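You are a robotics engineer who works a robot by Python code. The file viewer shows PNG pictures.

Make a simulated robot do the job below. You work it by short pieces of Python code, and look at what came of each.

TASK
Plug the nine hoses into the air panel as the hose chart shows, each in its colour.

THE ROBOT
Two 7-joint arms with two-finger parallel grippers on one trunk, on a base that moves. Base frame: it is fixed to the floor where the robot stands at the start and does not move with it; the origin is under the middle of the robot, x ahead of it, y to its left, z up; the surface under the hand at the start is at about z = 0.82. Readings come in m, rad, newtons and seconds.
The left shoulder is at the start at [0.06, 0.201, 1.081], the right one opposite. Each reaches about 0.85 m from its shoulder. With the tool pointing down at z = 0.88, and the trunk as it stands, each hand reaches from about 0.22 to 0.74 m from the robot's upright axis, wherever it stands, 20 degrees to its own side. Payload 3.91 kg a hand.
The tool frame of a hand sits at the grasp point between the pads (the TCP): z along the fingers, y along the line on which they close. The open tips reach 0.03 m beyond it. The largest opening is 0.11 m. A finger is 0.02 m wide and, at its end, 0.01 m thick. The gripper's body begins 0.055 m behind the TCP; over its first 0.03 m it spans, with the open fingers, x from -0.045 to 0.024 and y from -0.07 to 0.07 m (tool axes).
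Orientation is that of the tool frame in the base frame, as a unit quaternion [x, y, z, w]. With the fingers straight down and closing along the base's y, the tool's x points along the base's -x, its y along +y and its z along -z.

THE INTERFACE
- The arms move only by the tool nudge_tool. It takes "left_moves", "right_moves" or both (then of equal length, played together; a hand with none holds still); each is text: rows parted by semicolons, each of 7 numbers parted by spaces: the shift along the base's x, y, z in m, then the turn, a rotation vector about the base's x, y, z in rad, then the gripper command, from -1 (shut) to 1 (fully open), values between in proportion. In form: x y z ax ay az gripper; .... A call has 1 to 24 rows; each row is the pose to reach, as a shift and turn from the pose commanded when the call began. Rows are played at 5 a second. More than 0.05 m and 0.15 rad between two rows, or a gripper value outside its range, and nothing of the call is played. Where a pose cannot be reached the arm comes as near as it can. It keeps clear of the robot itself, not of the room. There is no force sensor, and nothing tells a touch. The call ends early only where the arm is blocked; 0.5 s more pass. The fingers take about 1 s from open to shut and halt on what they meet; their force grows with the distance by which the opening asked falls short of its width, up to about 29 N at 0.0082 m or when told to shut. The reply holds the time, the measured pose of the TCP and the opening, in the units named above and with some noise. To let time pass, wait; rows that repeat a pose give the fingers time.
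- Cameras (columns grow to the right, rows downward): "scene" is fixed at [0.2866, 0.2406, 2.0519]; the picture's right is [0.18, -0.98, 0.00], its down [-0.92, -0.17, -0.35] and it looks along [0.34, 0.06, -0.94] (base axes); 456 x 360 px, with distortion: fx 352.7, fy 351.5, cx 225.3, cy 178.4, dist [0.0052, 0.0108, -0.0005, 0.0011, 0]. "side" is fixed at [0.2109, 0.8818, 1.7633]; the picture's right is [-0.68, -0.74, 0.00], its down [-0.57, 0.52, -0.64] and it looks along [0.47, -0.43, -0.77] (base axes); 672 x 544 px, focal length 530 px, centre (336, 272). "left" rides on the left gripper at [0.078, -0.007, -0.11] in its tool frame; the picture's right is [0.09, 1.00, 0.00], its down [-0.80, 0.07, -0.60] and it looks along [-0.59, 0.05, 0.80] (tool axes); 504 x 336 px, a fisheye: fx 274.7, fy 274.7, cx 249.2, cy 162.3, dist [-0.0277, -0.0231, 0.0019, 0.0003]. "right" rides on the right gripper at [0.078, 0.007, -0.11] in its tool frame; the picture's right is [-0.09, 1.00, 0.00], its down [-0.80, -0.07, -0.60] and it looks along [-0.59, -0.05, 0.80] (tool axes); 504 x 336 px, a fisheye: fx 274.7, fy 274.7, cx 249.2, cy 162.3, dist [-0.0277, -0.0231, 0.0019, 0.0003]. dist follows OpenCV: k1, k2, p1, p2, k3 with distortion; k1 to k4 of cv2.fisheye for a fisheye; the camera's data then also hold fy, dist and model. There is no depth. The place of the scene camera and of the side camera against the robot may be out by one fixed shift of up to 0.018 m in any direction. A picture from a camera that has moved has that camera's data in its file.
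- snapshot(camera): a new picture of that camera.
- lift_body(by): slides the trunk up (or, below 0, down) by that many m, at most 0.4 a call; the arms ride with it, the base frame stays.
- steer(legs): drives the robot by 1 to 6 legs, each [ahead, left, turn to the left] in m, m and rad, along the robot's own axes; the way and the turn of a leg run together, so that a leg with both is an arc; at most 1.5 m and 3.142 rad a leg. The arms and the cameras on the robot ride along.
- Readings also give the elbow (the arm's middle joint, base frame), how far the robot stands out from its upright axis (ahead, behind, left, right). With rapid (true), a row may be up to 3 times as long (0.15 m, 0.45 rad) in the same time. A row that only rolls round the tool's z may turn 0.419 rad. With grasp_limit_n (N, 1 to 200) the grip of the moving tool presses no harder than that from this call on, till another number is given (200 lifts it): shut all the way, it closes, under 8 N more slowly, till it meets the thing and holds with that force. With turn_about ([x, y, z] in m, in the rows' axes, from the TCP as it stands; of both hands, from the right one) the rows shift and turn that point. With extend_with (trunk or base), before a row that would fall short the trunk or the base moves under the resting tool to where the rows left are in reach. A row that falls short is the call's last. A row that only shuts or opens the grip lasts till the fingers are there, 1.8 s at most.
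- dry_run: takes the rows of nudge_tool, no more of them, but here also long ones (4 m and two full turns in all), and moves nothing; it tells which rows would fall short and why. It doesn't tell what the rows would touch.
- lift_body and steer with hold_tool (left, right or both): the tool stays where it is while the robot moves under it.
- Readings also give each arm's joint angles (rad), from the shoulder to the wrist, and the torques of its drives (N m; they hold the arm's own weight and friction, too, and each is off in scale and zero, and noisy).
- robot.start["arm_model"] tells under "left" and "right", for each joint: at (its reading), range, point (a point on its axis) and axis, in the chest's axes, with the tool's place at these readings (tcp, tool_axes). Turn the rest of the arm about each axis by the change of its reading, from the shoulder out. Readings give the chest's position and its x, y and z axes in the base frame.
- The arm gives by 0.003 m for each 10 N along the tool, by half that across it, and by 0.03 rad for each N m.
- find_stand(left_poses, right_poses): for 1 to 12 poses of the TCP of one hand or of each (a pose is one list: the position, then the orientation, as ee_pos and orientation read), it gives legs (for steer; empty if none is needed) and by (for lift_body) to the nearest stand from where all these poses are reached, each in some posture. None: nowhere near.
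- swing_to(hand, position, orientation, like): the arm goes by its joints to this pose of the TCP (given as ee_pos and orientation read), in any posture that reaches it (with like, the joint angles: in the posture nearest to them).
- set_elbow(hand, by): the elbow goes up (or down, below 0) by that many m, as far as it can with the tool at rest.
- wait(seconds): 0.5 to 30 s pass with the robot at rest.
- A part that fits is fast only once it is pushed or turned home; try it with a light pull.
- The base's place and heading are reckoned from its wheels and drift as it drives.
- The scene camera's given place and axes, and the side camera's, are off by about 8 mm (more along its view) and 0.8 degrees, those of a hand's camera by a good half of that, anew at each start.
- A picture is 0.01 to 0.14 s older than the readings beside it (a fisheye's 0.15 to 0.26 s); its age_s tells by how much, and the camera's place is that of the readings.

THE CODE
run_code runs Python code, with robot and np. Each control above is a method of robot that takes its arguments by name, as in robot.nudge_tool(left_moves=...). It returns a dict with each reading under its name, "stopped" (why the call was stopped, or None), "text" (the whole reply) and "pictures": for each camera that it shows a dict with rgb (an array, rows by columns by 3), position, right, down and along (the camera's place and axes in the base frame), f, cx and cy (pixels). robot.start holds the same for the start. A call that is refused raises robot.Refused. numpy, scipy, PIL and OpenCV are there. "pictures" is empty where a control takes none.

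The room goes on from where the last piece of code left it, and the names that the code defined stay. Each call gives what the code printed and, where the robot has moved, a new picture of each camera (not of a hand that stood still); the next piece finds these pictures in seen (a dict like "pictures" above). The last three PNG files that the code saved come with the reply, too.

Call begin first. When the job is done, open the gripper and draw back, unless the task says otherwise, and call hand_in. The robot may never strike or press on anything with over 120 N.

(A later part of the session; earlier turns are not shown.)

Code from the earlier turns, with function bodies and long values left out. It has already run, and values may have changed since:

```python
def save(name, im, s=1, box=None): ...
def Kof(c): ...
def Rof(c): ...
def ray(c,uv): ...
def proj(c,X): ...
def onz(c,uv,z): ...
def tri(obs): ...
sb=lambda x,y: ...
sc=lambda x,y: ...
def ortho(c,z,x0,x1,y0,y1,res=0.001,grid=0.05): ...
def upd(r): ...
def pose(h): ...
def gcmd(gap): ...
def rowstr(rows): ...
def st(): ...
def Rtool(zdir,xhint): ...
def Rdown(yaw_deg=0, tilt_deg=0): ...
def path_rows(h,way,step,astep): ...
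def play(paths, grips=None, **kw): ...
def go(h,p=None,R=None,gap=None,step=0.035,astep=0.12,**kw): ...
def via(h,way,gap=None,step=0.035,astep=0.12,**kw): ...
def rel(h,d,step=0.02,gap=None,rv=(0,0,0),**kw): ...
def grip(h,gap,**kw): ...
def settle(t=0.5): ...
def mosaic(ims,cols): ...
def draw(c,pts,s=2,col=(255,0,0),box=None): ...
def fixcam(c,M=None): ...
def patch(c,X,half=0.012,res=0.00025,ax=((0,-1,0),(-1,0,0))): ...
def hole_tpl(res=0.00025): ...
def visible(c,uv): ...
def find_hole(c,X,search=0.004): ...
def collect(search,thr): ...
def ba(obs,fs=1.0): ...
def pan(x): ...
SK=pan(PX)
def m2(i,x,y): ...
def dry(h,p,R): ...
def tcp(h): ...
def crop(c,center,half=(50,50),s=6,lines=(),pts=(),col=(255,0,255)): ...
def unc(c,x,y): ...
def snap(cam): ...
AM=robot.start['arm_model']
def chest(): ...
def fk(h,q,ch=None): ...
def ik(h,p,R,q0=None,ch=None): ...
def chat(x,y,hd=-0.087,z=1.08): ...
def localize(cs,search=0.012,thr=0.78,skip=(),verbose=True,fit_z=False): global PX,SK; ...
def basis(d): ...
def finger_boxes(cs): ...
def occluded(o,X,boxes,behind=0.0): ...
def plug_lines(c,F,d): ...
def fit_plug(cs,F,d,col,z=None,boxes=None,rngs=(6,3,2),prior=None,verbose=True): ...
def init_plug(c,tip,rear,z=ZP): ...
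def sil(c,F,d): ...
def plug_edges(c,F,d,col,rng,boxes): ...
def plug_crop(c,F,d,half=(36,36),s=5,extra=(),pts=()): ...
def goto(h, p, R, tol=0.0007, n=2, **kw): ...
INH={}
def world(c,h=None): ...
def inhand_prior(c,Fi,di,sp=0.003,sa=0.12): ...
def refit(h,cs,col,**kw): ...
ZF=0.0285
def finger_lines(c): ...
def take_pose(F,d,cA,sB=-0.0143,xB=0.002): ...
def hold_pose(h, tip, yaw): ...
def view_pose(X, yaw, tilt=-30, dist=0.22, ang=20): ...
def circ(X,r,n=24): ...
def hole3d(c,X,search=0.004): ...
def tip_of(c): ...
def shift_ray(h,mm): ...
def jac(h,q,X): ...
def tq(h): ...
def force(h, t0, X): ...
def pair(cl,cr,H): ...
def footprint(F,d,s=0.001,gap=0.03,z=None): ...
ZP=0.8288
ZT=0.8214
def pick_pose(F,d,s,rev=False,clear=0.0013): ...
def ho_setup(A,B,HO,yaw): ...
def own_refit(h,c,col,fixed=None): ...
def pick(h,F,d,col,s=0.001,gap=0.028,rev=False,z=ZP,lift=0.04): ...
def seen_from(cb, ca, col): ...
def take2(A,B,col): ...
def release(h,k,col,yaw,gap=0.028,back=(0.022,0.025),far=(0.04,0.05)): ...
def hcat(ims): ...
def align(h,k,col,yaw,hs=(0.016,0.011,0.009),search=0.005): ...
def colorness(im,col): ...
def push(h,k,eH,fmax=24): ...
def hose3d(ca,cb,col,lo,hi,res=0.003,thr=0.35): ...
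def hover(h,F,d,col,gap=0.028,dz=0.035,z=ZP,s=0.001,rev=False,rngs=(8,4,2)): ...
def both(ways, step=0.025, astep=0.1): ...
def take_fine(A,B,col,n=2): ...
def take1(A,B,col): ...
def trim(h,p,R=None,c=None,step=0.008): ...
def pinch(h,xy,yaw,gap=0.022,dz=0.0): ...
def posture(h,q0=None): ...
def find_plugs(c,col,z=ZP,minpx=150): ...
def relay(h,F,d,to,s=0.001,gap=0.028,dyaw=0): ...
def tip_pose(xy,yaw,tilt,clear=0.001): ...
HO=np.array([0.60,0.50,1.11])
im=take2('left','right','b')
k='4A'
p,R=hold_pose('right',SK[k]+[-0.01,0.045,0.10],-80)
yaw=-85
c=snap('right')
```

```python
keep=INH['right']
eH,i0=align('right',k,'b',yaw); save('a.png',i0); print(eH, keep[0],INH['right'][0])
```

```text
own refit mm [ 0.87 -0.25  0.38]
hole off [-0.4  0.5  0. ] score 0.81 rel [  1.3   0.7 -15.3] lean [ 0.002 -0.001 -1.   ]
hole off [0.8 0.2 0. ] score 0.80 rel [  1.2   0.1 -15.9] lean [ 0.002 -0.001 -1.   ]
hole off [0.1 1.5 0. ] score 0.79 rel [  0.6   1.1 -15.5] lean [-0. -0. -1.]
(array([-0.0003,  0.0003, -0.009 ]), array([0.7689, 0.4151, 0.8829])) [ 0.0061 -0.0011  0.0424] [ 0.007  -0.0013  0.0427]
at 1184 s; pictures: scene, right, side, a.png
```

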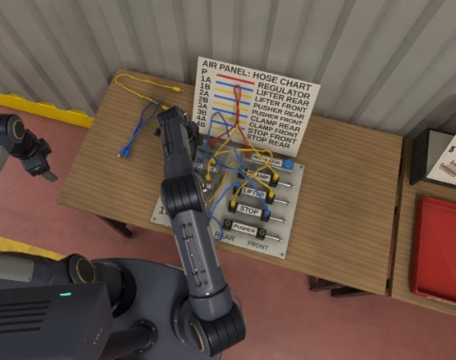

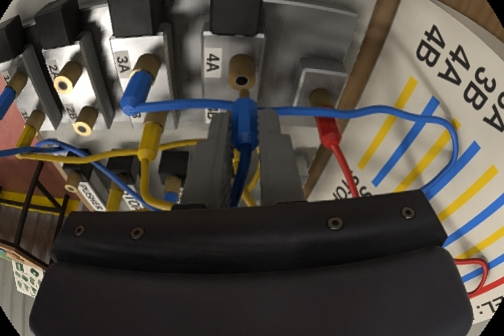

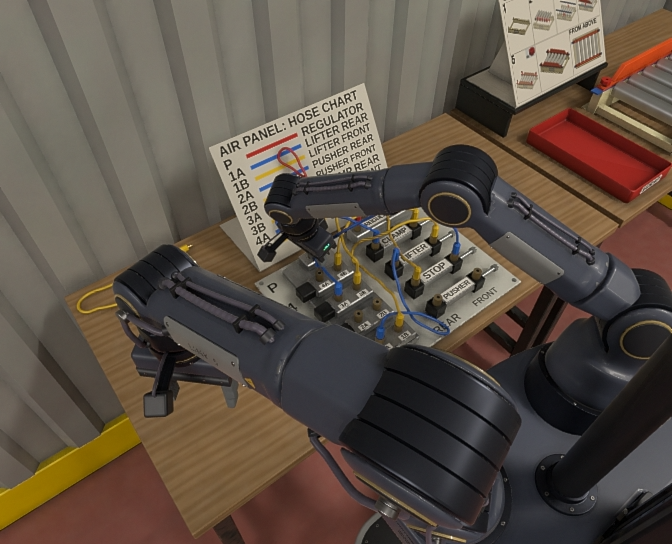

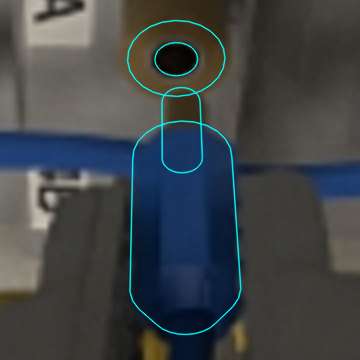

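```python
eH=(eH[0]+[0,0.0004,0],eH[1])
ok,i1=push('right',k,eH); save('a.png',i1)
if ok:
    r=release('right',k,'b',yaw); save('b.png',r)
st()
```

```text
-4:-3.4/-0N -8:-6.5/-2N -14:-11.0/-7N -17:-13.0/-10N -20:-13.1/-16N -23:-13.0/-22N -26:-18.4/-20N -29:-18.5/-25N lateral [6.7 4. ]
eased [ 3.2  2.4 -3.6] seat depth -18.5 OK
left [0.5601 0.7993 1.1482] z [ 0.002  0.008 -1.   ] x [-0.643  0.765  0.005] gap 0.0696 q [ 0.64 -0.07  0.32  1.82 -0.33  1.28 -1.02]
right [0.7643 0.4846 0.9946] z [ 0.03  -0.315 -0.949] x [-0.078  0.946 -0.316] gap 0.0279 q [-0.74  1.34 -0.38  0.72 -0.21  1.44  2.03]
t 1193.4 base [0.1937, 0.4528, -0.095] chest [0.1926, 0.4546, 1.1199]
at 1193 s; pictures: scene, right, side, a.png, b.png
```

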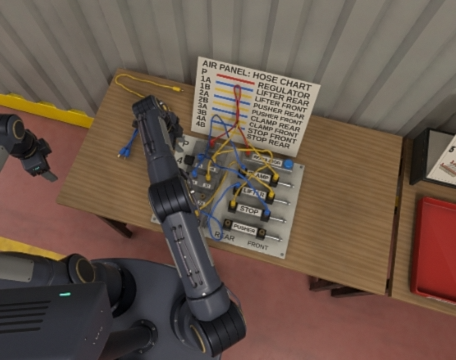

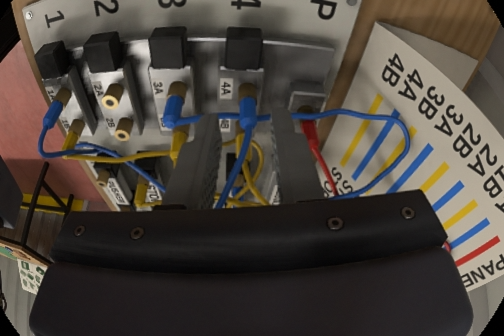

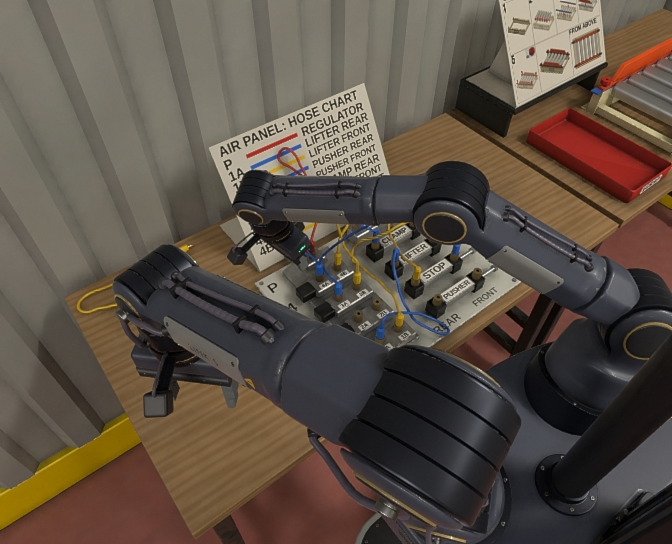

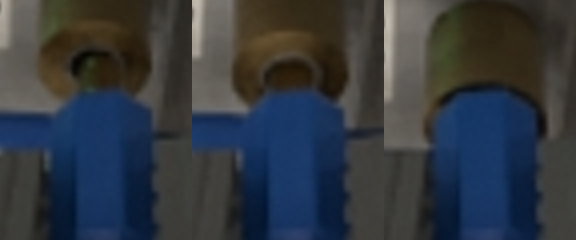

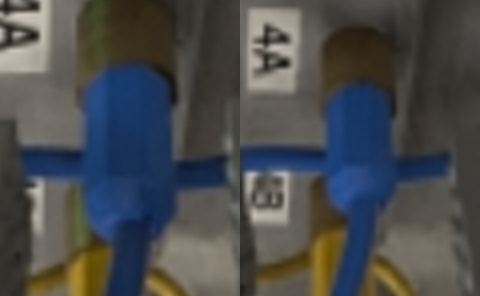

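```python
rel('right',[0,0.01,0.08])
via('right',[([0.66,0.42,1.14],Rdown(-60,0)),([0.56,0.22,1.14],Rdown(-20,10))]); posture('right')
go('left',[0.80,0.72,1.02],Rdown(0,-15),gap=0.11); posture('left'); settle()
cl=snap('left')
save('a.png',ortho(cl,0.825,0.70,1.14,0.5,0.9,0.0005))
st()
```

```text
left [0.7995 0.7191 1.0197] z [ 0.262 -0.002 -0.965] x [-0.965  0.002 -0.262] gap 0.1097 q [ 0.33  0.62  0.26  1.44 -0.63  0.86  0.27]
right [0.5593 0.2183 1.1394] z [-0.168  0.066 -0.984] x [-0.924  0.336  0.181] gap 0.0279 q [-0.34  0.24 -0.19  1.72 -0.22  1.41  0.5 ]
t 1200.7 base [0.1937, 0.4528, -0.095] chest [0.1928, 0.454, 1.1192]
at 1201 s; pictures: scene, right, left, side, a.png
```

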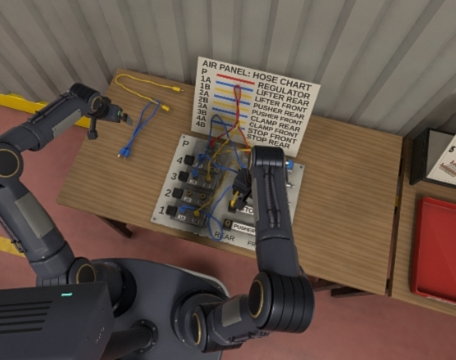

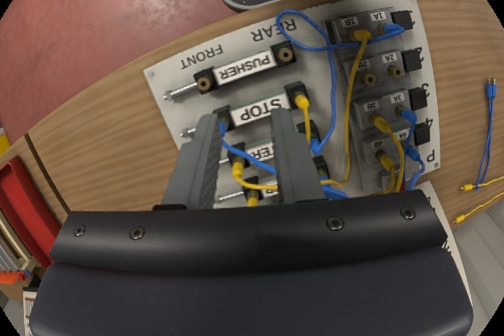

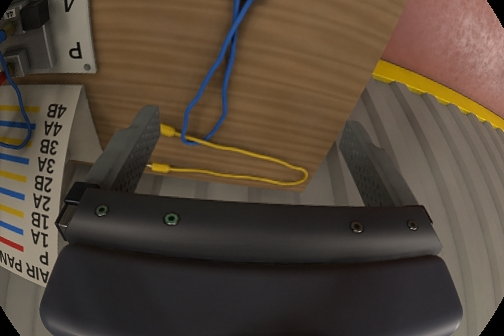

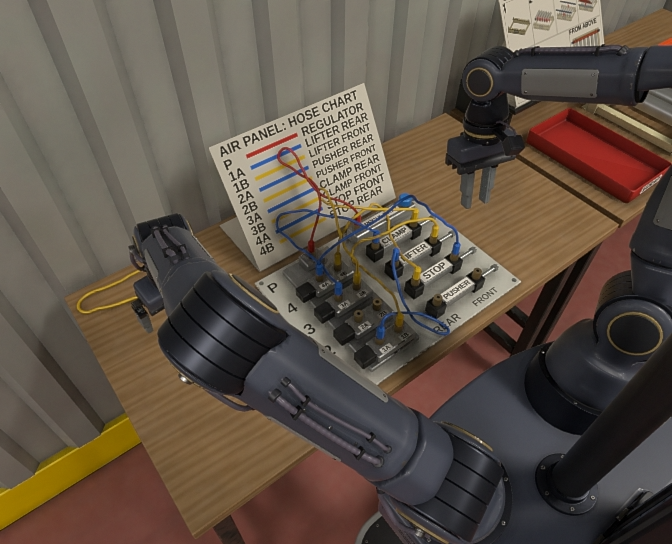

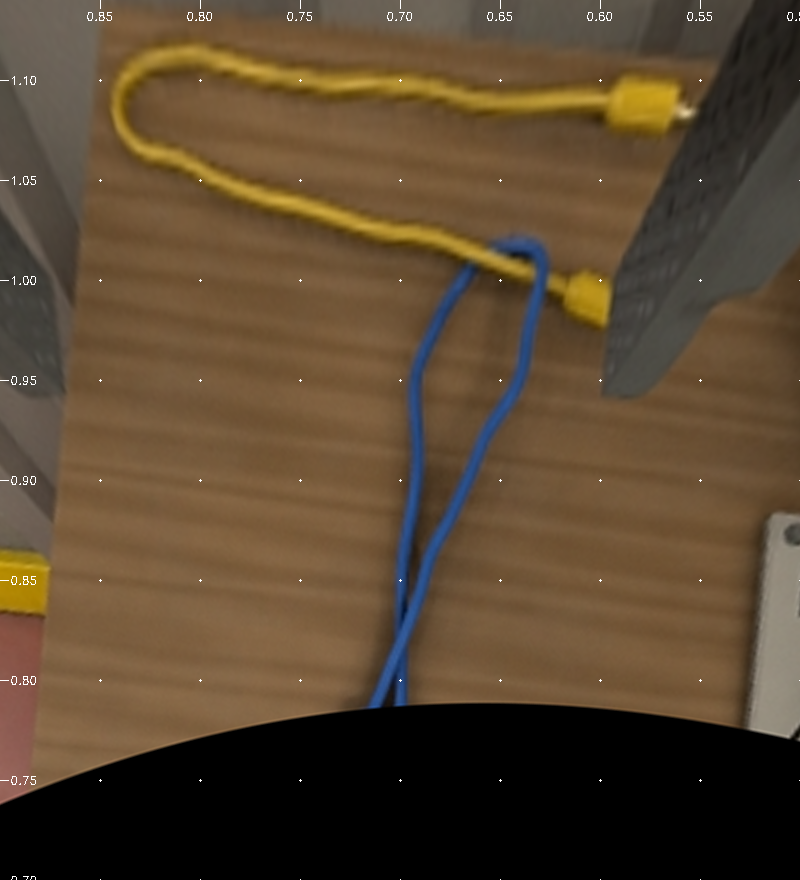

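```python
im=pinch('left',(0.822,0.698),-10,gap=0.035); save('b.png',im)
rel('left',[0,0,0.004])
rel('left',[-0.10,0.01,0],step=0.01); settle()
cd=snap('side'); save('a.png',ortho(cd,0.826,0.55,1.15,0.48,0.92,0.001))
```

```text
[0.821  0.697  0.8509] [-0.1  0.   0.6] gap 0.0054
at 1210 s; pictures: scene, left, side, b.png, a.png
```

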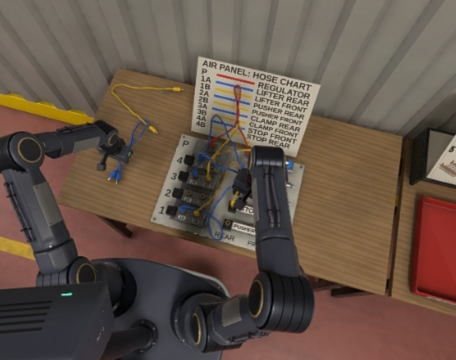

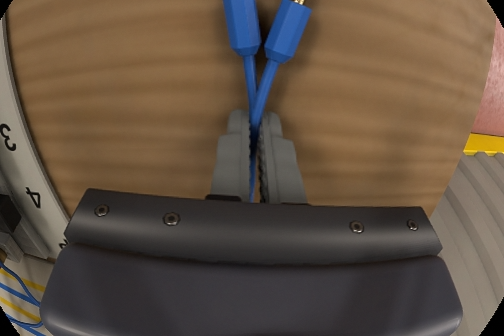

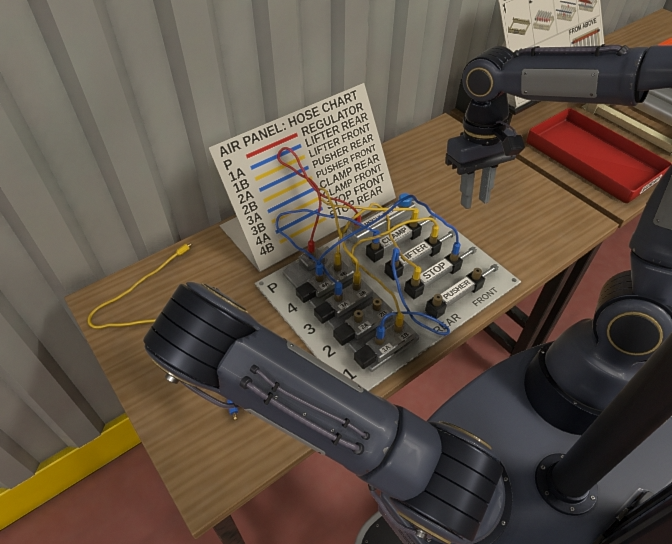

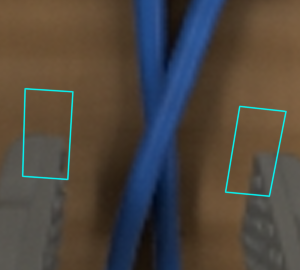

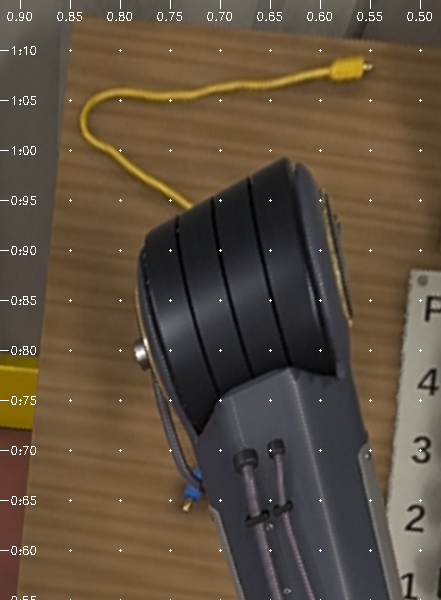

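```python
rel('left',[-0.08,0.01,0],step=0.01); settle()
grip('left',0.03); rel('left',[0,0,0.05],step=0.015)
go('left',[0.78,0.72,1.08],Rdown(0,0),gap=0.11); settle()
cl=snap('left'); cs=snap('scene')
save('a.png',ortho(cl,0.825,0.52,1.14,0.5,0.9,0.0007))
st()
```

```text
left [0.7787 0.7198 1.0813] z [-0.002  0.004 -1.   ] x [-1.     0.002  0.002] gap 0.1099 q [ 0.28  0.64  0.29  1.18 -0.54  1.36  0.17]
right [0.5592 0.2188 1.1392] z [-0.168  0.066 -0.984] x [-0.924  0.336  0.181] gap 0.0279 q [-0.34  0.24 -0.19  1.72 -0.22  1.42  0.5 ]
t 1218.1 base [0.1937, 0.4528, -0.095] chest [0.1936, 0.4532, 1.1194]
at 1218 s; pictures: scene, left, side, a.png
```

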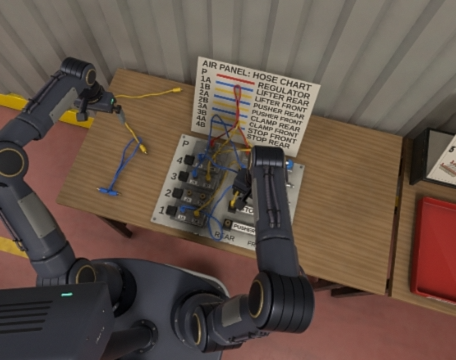

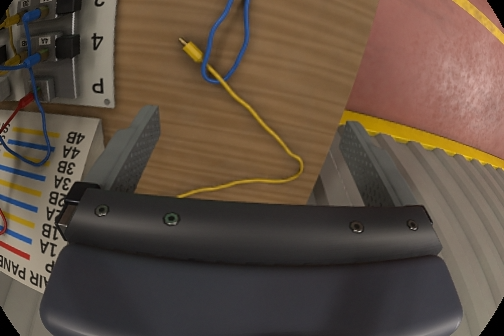

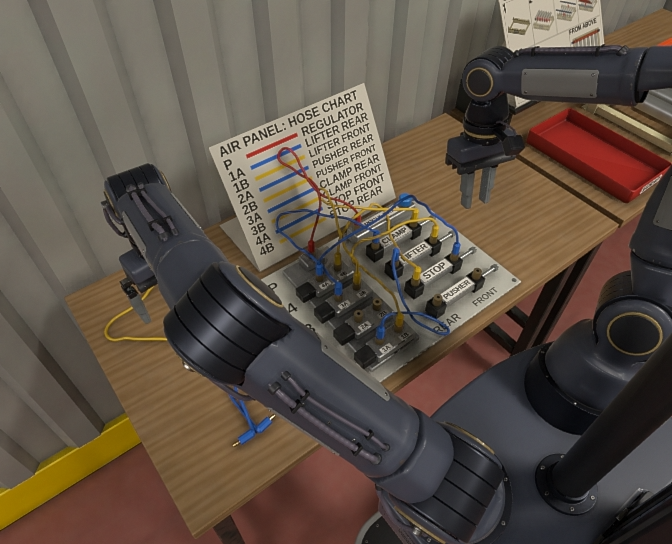

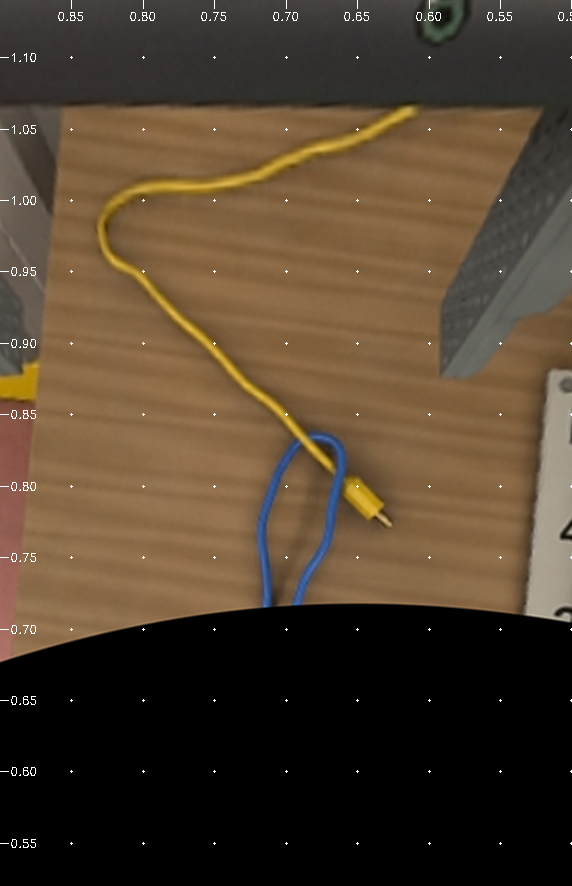

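```python
im=pinch('left',(0.868,0.722),44,gap=0.03); save('b.png',im)
rel('left',[0.015,0.015,0.02],step=0.008)
go('left',[0.895,0.755,0.97],Rdown(44,-15),step=0.012); settle()
st()
```

```text
[0.8696 0.7211 0.8513] [-0.1 -0.   0.6] gap 0.0051
left [0.8934 0.7561 0.9701] z [ 0.186  0.186 -0.965] x [-0.695 -0.669 -0.263] gap 0.005 q [ 0.18  1.    0.01  0.87 -0.6   1.06  0.91]
right [0.5592 0.2188 1.1392] z [-0.168  0.066 -0.984] x [-0.924  0.336  0.181] gap 0.0279 q [-0.34  0.24 -0.19  1.72 -0.22  1.41  0.5 ]
t 1228.1 base [0.1937, 0.4528, -0.095] chest [0.194, 0.4531, 1.1199]
at 1228 s; pictures: scene, left, side, b.png
```

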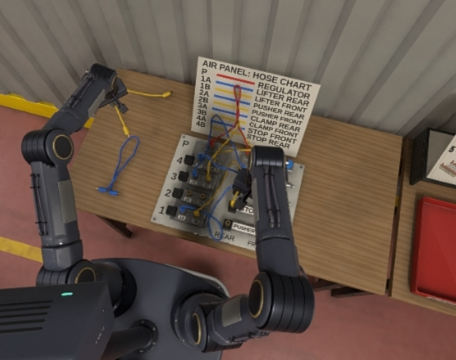

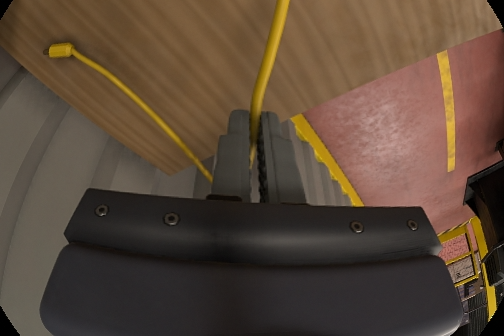

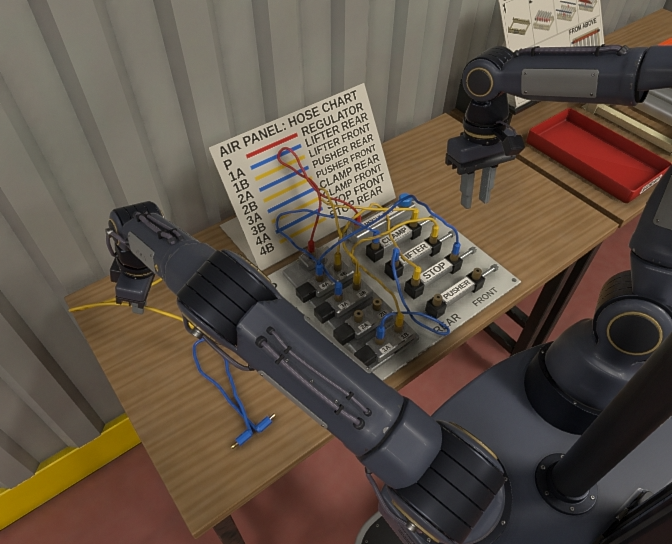

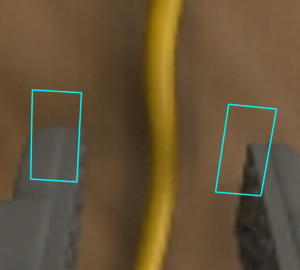

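```python
p,R=tip_pose((0.915,0.665),44,-15,clear=0.004)
via('left',[(p+[0,0,0.08],R),(p,R)],step=0.012); grip('left',0.025); rel('left',[0,0,0.06],step=0.015)
go('left',[0.68,0.72,0.99],Rdown(-5,0),gap=0.06); settle()
cl=snap('left'); save('a.png',ortho(cl,0.826,0.52,0.95,0.5,0.9,0.0006))
```

```text
at 1237 s; pictures: scene, left, side, a.png
```

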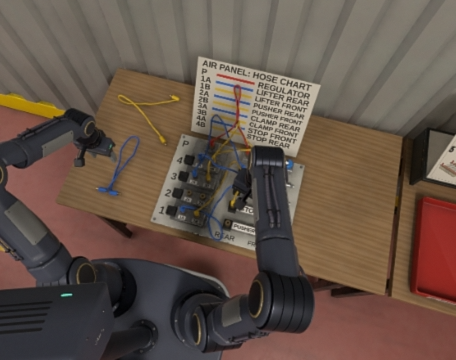

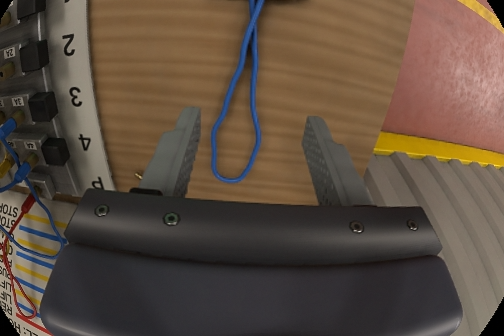

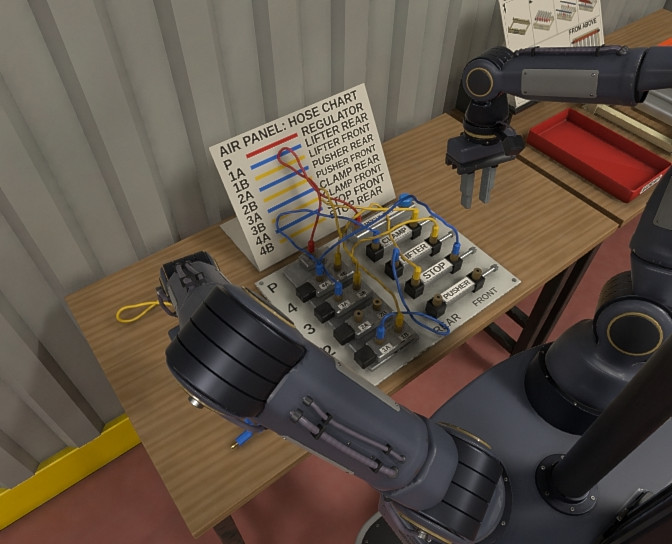

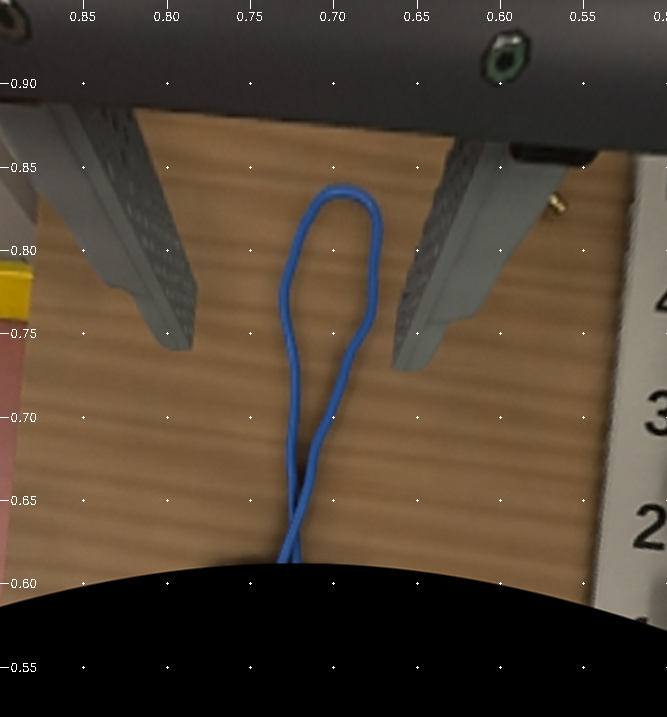

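```python
im=pinch('left',(0.665,0.718),-7,gap=0.04); save('b.png',im)
z=ZT+ZF+0.001
via('left',[([0.665,0.718,z+0.03],Rdown(-7,-8)),([0.68,0.82,z+0.03],Rdown(-3,-8)),([0.68,0.82,z+0.002],Rdown(-3,0))],step=0.012)
grip('left',0.03); rel('left',[0,0,0.05],step=0.015)
go('left',[0.80,0.70,1.08],Rdown(0,0),gap=0.11); settle()
cl=snap('left'); save('a.png',ortho(cl,0.826,0.62,1.12,0.5,0.9,0.0006))
```

```text
[0.6637 0.7204 0.8509] [-0.4 -0.   1.3] gap 0.0054
at 1251 s; pictures: scene, left, side, b.png, a.png
```

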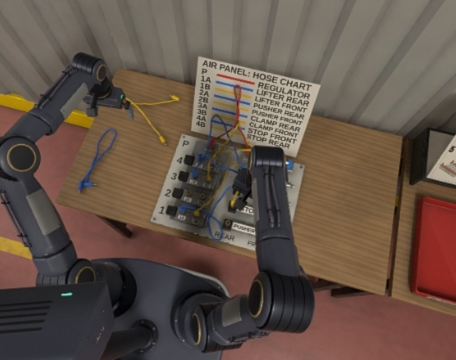

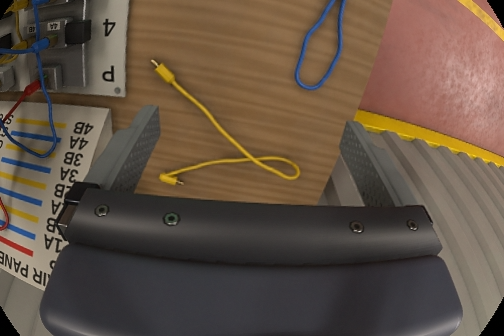

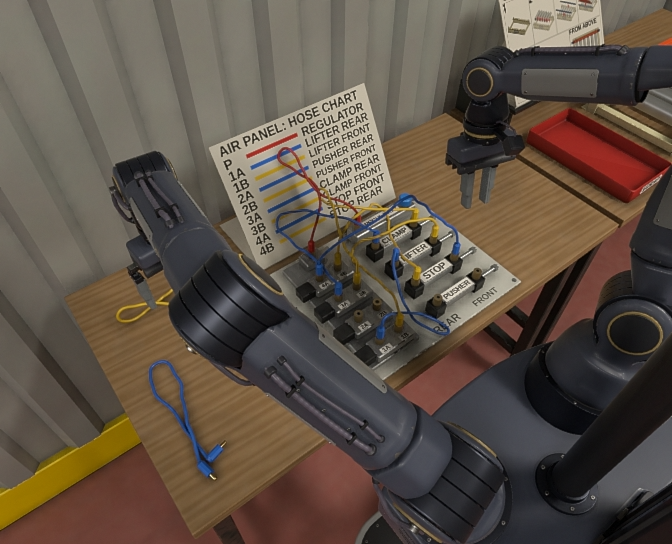

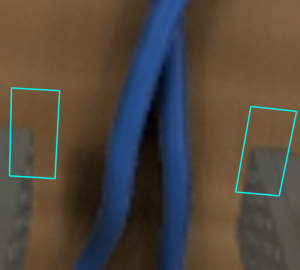

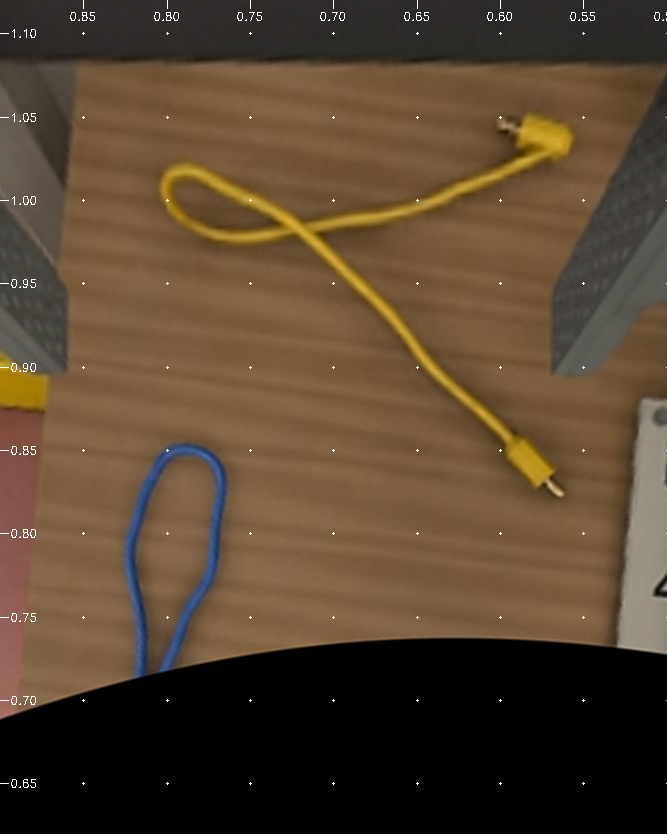

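```python
P=find_plugs(cl,'y')
F=np.array([0.831,0.5725,ZP]); d=np.array([-0.78,-0.62,0]); d/=np.linalg.norm(d)
F,d,i0=hover('left',F,d,'y')
save('a.png',i0); st()
print(AM['left']['range'])
for zz in (1.30,1.38): print(ik('left',np.array([0.68,0.69,zz]),Rdown(-30,0)))
```

```text
blob [0.9852 0.7345 0.8288] [ 0.29  0.96 -0.  ] 432 hose 0.98/0.89
blob [0.8337 0.5749 0.8288] [-0.72 -0.69  0.  ] 777 hose 0.98/0.02
plug F [0.8315 0.5712 0.8288] d [-0.728 -0.686  0.   ] edges [34] rms 0.13 bias 0.12
left [0.8333 0.5739 0.8848] z [ 0.001  0.003 -1.   ] x [-0.782 -0.623 -0.003] gap 0.0279 q [ 0.03  1.14  0.11  1.03 -0.54  1.04  1.07]
right [0.5592 0.2183 1.1391] z [-0.168  0.066 -0.984] x [-0.924  0.336  0.181] gap 0.0279 q [-0.35  0.24 -0.19  1.72 -0.22  1.42  0.5 ]
t 1253.1 base [0.1937, 0.4528, -0.095] chest [0.1934, 0.4524, 1.1195]
[[-2.25147, 2.25147], [-1.46608, 2.05949], [-2.56563, 2.56563], [0.03491, 2.6529], [-2.86234, 2.86234], [-2.00713, 2.00713], [-3.00197, 3.00197]]
(array([ 0.0999,  0.3215,  0.3639,  1.0433, -0.4718,  1.856 , -0.2986]), np.float64(4.958815583728408e-06), np.float64(3.7235944999010696e-05))
(array([-0.6667,  0.4321, -0.9207,  0.7702, -0.0032,  1.9571, -0.6252]), np.float64(0.009424616718561301), np.float64(0.07061331093070305))
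at 1253 s; pictures: scene, left, side, a.png
```

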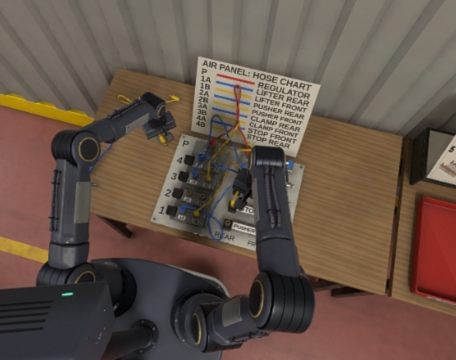

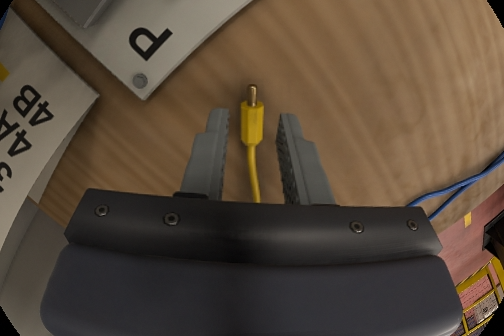

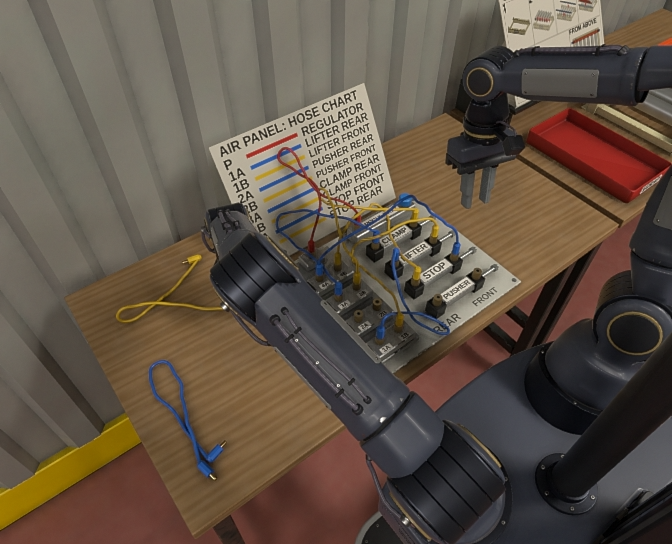

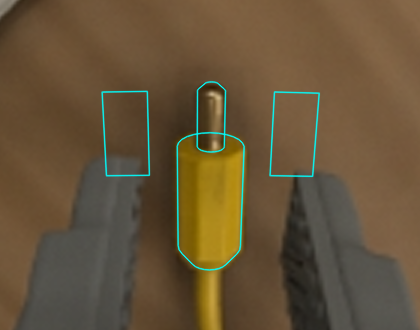

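```python
i1=pick('left',F,d,'y'); save('b.png',i1)
via('left',[([0.80,0.62,1.02],Rdown(25)),([0.72,0.66,1.18],Rdown(0)),([0.64,0.67,1.31],Rdown(0,-10))],step=0.018); settle(1.0)
st()
```

```text
plug F [0.8323 0.5719 0.8288] d [-0.727 -0.687 -0.   ] edges [34] rms 0.16 bias 0.16
err mm [ 0.  -1.9  1.8] force [-0.1  0.   0.4]
own refit mm [-0.48  0.51 -0.  ]
gap 0.0137 in hand [-0.0015  0.0005  0.0232]
left [0.6384 0.67   1.3102] z [ 0.167  0.002 -0.986] x [-0.986  0.004 -0.167] gap 0.0137 q [ 0.06  0.1   0.36  1.32 -0.43  1.66  0.3 ]
right [0.5592 0.2186 1.1392] z [-0.168  0.066 -0.984] x [-0.924  0.336  0.181] gap 0.0279 q [-0.34  0.24 -0.19  1.72 -0.22  1.41  0.5 ]
t 1267.3 base [0.1937, 0.4528, -0.095] chest [0.193, 0.4532, 1.1216]
at 1267 s; pictures: scene, left, side, b.png
```

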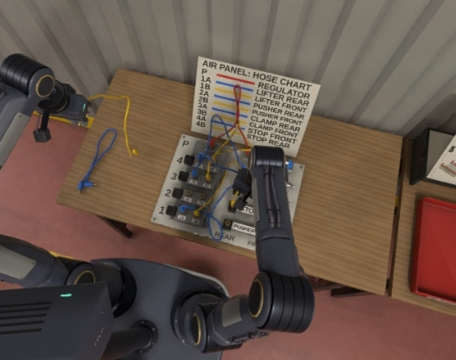

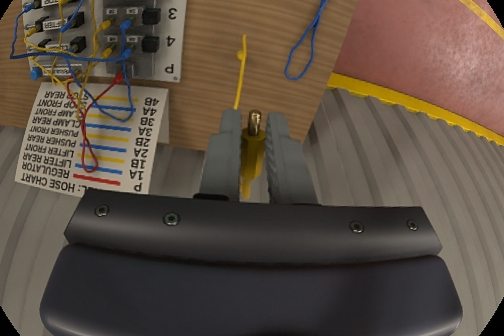

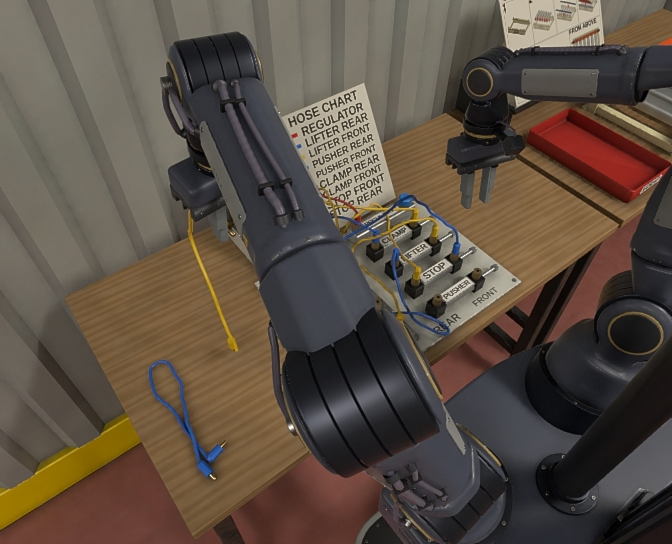

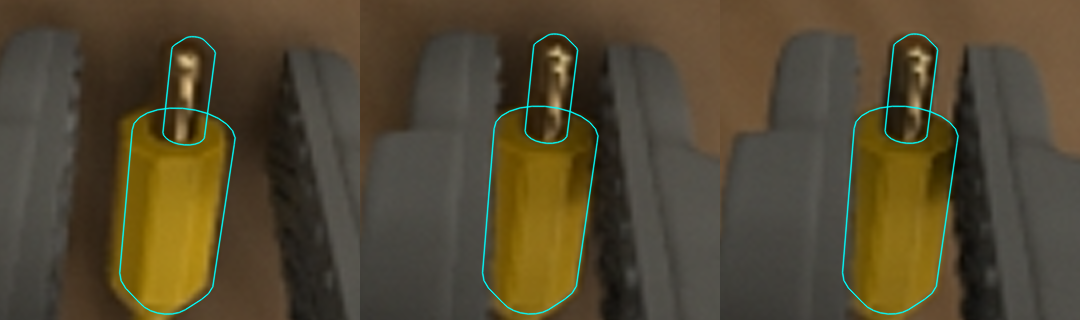

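```python
dry('left',[0.65,0.80,1.32],Rdown(-70,-8))
via('left',[([0.62,0.74,1.32],Rdown(-40,-10)),([0.64,0.80,1.32],Rdown(-70,-8))],step=0.015,astep=0.07); settle(1.5)
st()
```

```text
every row is in reach
left [0.6386 0.7978 1.3206] z [ 0.047 -0.135 -0.99 ] x [-0.341  0.929 -0.143] gap 0.0137 q [ 0.33  0.17  0.2   1.02 -0.25  1.86 -1.35]
right [0.5592 0.219  1.1392] z [-0.168  0.066 -0.984] x [-0.924  0.336  0.181] gap 0.0279 q [-0.34  0.24 -0.19  1.72 -0.22  1.41  0.5 ]
t 1277.7 base [0.1937, 0.4528, -0.095] chest [0.1931, 0.4535, 1.1216]
at 1278 s; pictures: scene, left, side
```

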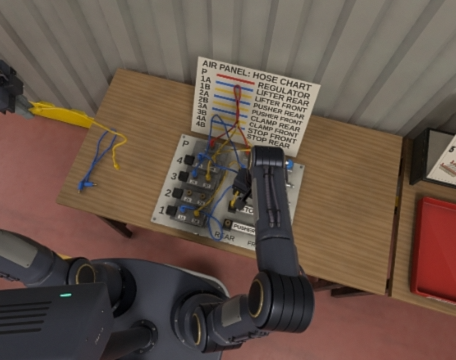

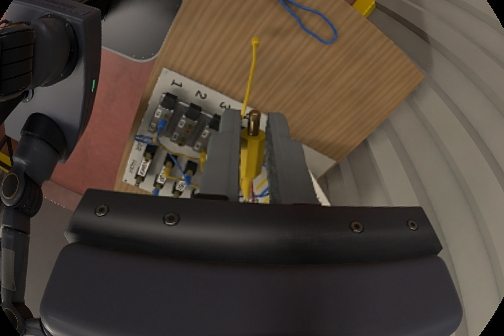

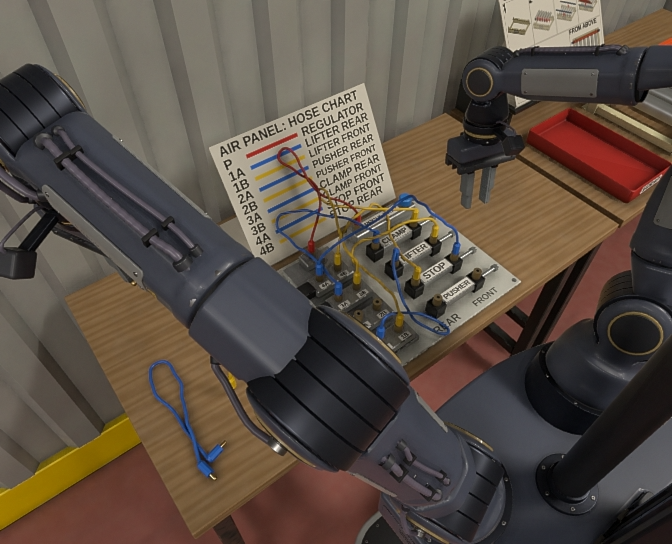

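```python
via('left',[([0.645,0.795,1.27],Rdown(-72,-6)),([0.67,0.75,1.22],Rdown(-82,-3)),([0.68,0.72,1.16],Rdown(-92,0))],step=0.012)
HO=np.array([0.68,0.71,1.11])
im=ho_setup('left','right',HO,-95)
save('a.png',im); st()
```

```text
left [0.6817 0.7109 1.1327] z [ 0.004 -0.002 -1.   ] x [ 0.086  0.996 -0.001] gap 0.0138 q [ 0.29  0.31  0.31  1.54 -0.46  1.33 -1.44]
right [0.669  0.5814 1.1449] z [ 0.078  0.945 -0.316] x [0.031 0.315 0.949] gap 0.0318 q [-0.36  0.76  0.15  1.61  1.22  0.74  1.08]
t 1286.8 base [0.1937, 0.4528, -0.095] chest [0.1932, 0.4541, 1.1192]
at 1287 s; pictures: scene, right, left, side, a.png
```

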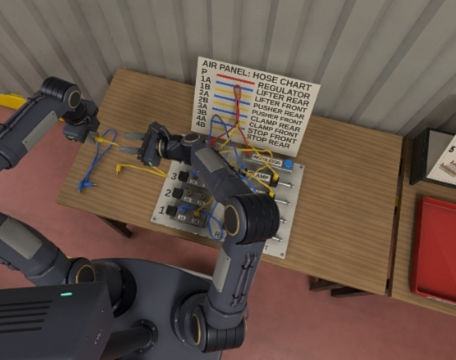

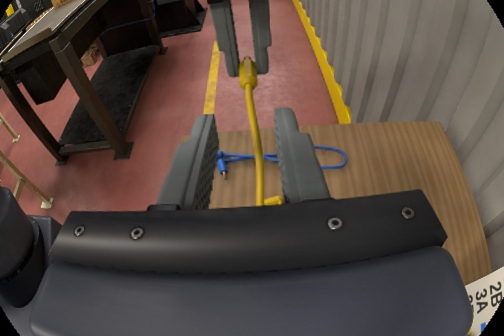

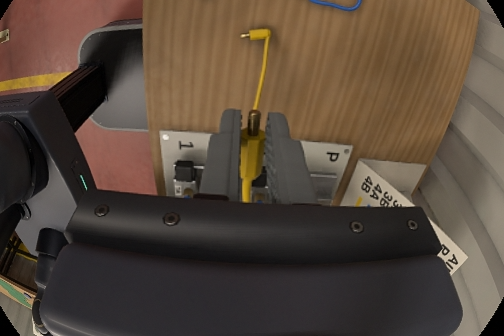

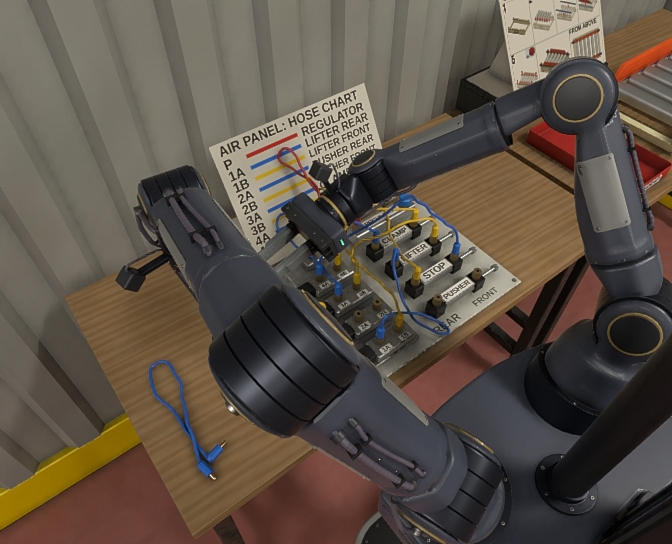

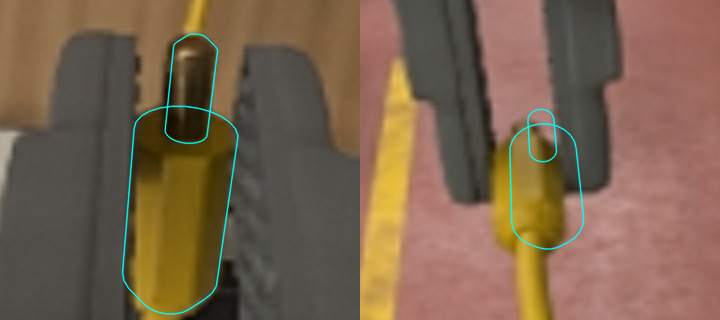

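```python
im=take1('left','right','y'); save('a.png',im)
```

```text
seen shift mm [ 0.  -2.6 -0.5]
B off mm [ 1.  -4.1  6. ]
seen shift mm [-0.  -2.6  1.1]
B off mm [ 0.2  0.3 -0.8]
in B [ 6.2004  0.     41.2119]
at 1292 s; pictures: scene, right, side, a.png
```

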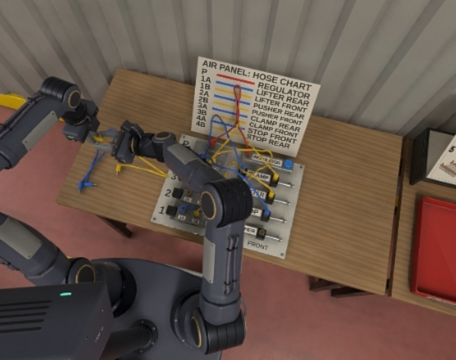

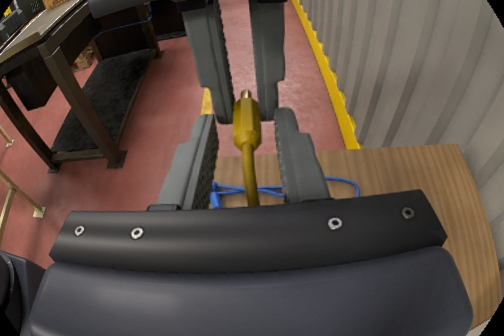

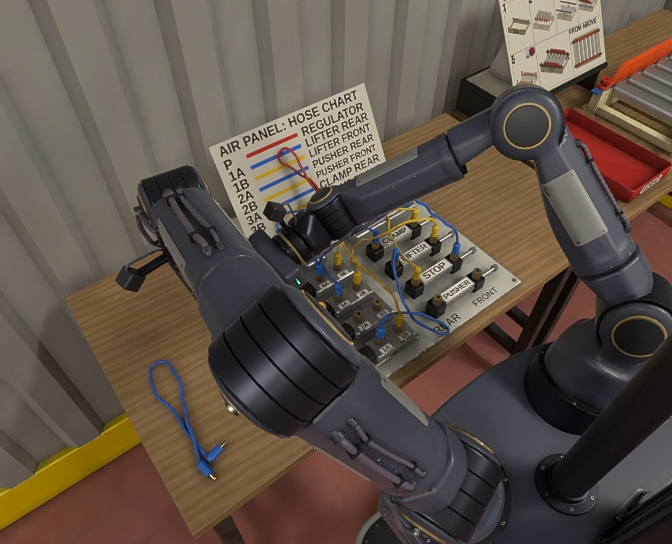

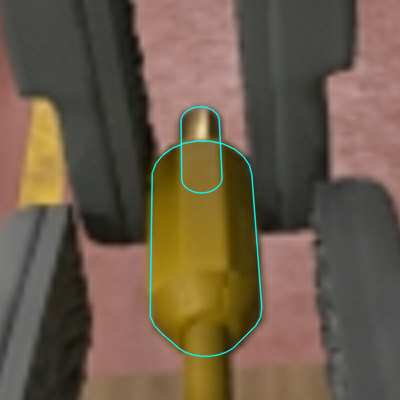

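```python
im=take2('left','right','y'); save('a.png',im)
go('left',[0.64,0.86,1.12],Rdown(-60),gap=0.06)
via('right',[hold_pose('right',[0.65,0.62,1.06],-50),hold_pose('right',[0.60,0.55,1.04],0),hold_pose('right',[0.59,0.46,1.02],15)],step=0.02)
go('left',[0.66,0.74,1.0],Rdown(-30)); settle()
cl=snap('left'); P=find_plugs(cl,'y'); st()
```

```text
gap 0.0138
own refit mm [ 0.29 -0.89  0.08]
(array([ 0.0065, -0.0009,  0.0413]), array([0.3058, 0.    , 0.9521]))
blob [0.6825 0.6202 0.8288] [0.35 0.94 0.  ] 815 hose 1.00/0.05
left [0.6605 0.7361 1.001 ] z [ 0.003  0.003 -1.   ] x [-0.864  0.504 -0.001] gap 0.0595 q [ 0.27  0.42  0.06  1.79 -0.48  0.92 -0.36]
right [0.5834 0.4606 1.0775] z [ 0.297  0.074 -0.952] x [-0.921 -0.241 -0.306] gap 0.0138 q [-1.08  0.53 -0.38  1.88 -0.28  0.71  0.55]
t 1307.1 base [0.1937, 0.4528, -0.095] chest [0.1928, 0.4529, 1.1194]
at 1307 s; pictures: scene, right, left, side, a.png
```

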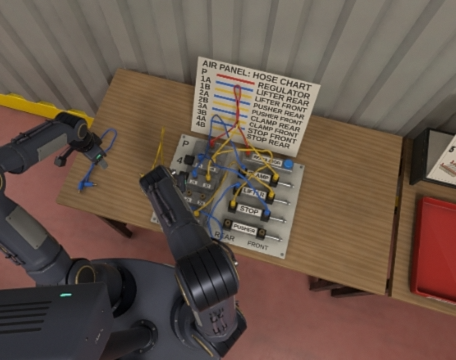

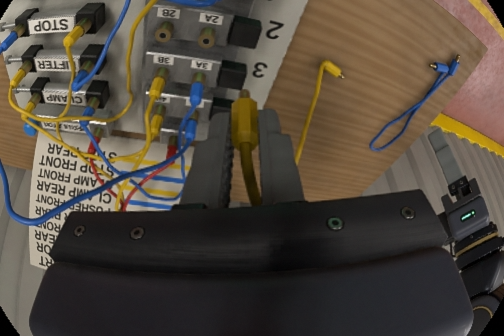

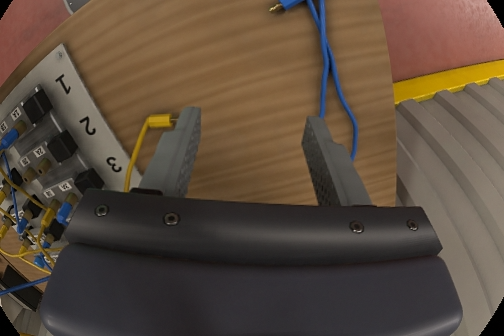

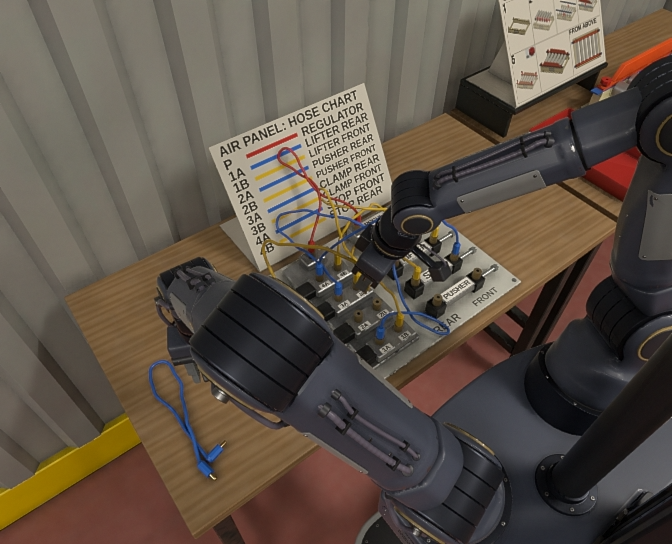

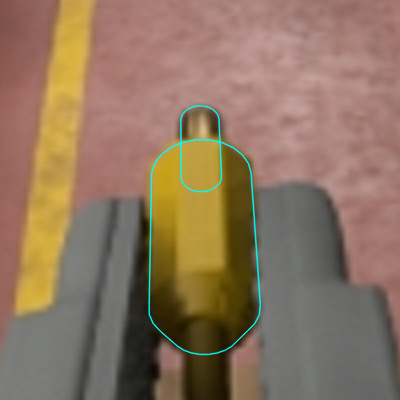

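```python
go('right',*hold_pose('right',[0.585,0.425,1.01],20),step=0.012); settle()
cl=snap('left'); P=find_plugs(cl,'y')
F,d=P[0]
F,d,i0=hover('left',F,d,'y'); save('a.png',i0); st()
```

```text
blob [0.6751 0.6026 0.8288] [ 0.36  0.93 -0.  ] 765 hose 1.00/0.08
plug F [0.6734 0.5959 0.8288] d [0.408 0.913 0.   ] edges [34] rms 0.15 bias 0.15
left [0.6744 0.6077 0.887 ] z [-0.001  0.002 -1.   ] x [0.355 0.935 0.001] gap 0.028 q [ 0.22  0.81  0.28  1.79 -0.87  0.76 -1.16]
right [0.5784 0.4231 1.0646] z [ 0.286  0.109 -0.952] x [-0.895 -0.326 -0.306] gap 0.0138 q [-0.98  0.46 -0.36  1.99 -0.29  0.64  0.39]
t 1314.1 base [0.1937, 0.4528, -0.095] chest [0.1939, 0.4522, 1.119]
at 1314 s; pictures: scene, right, left, side, a.png
```

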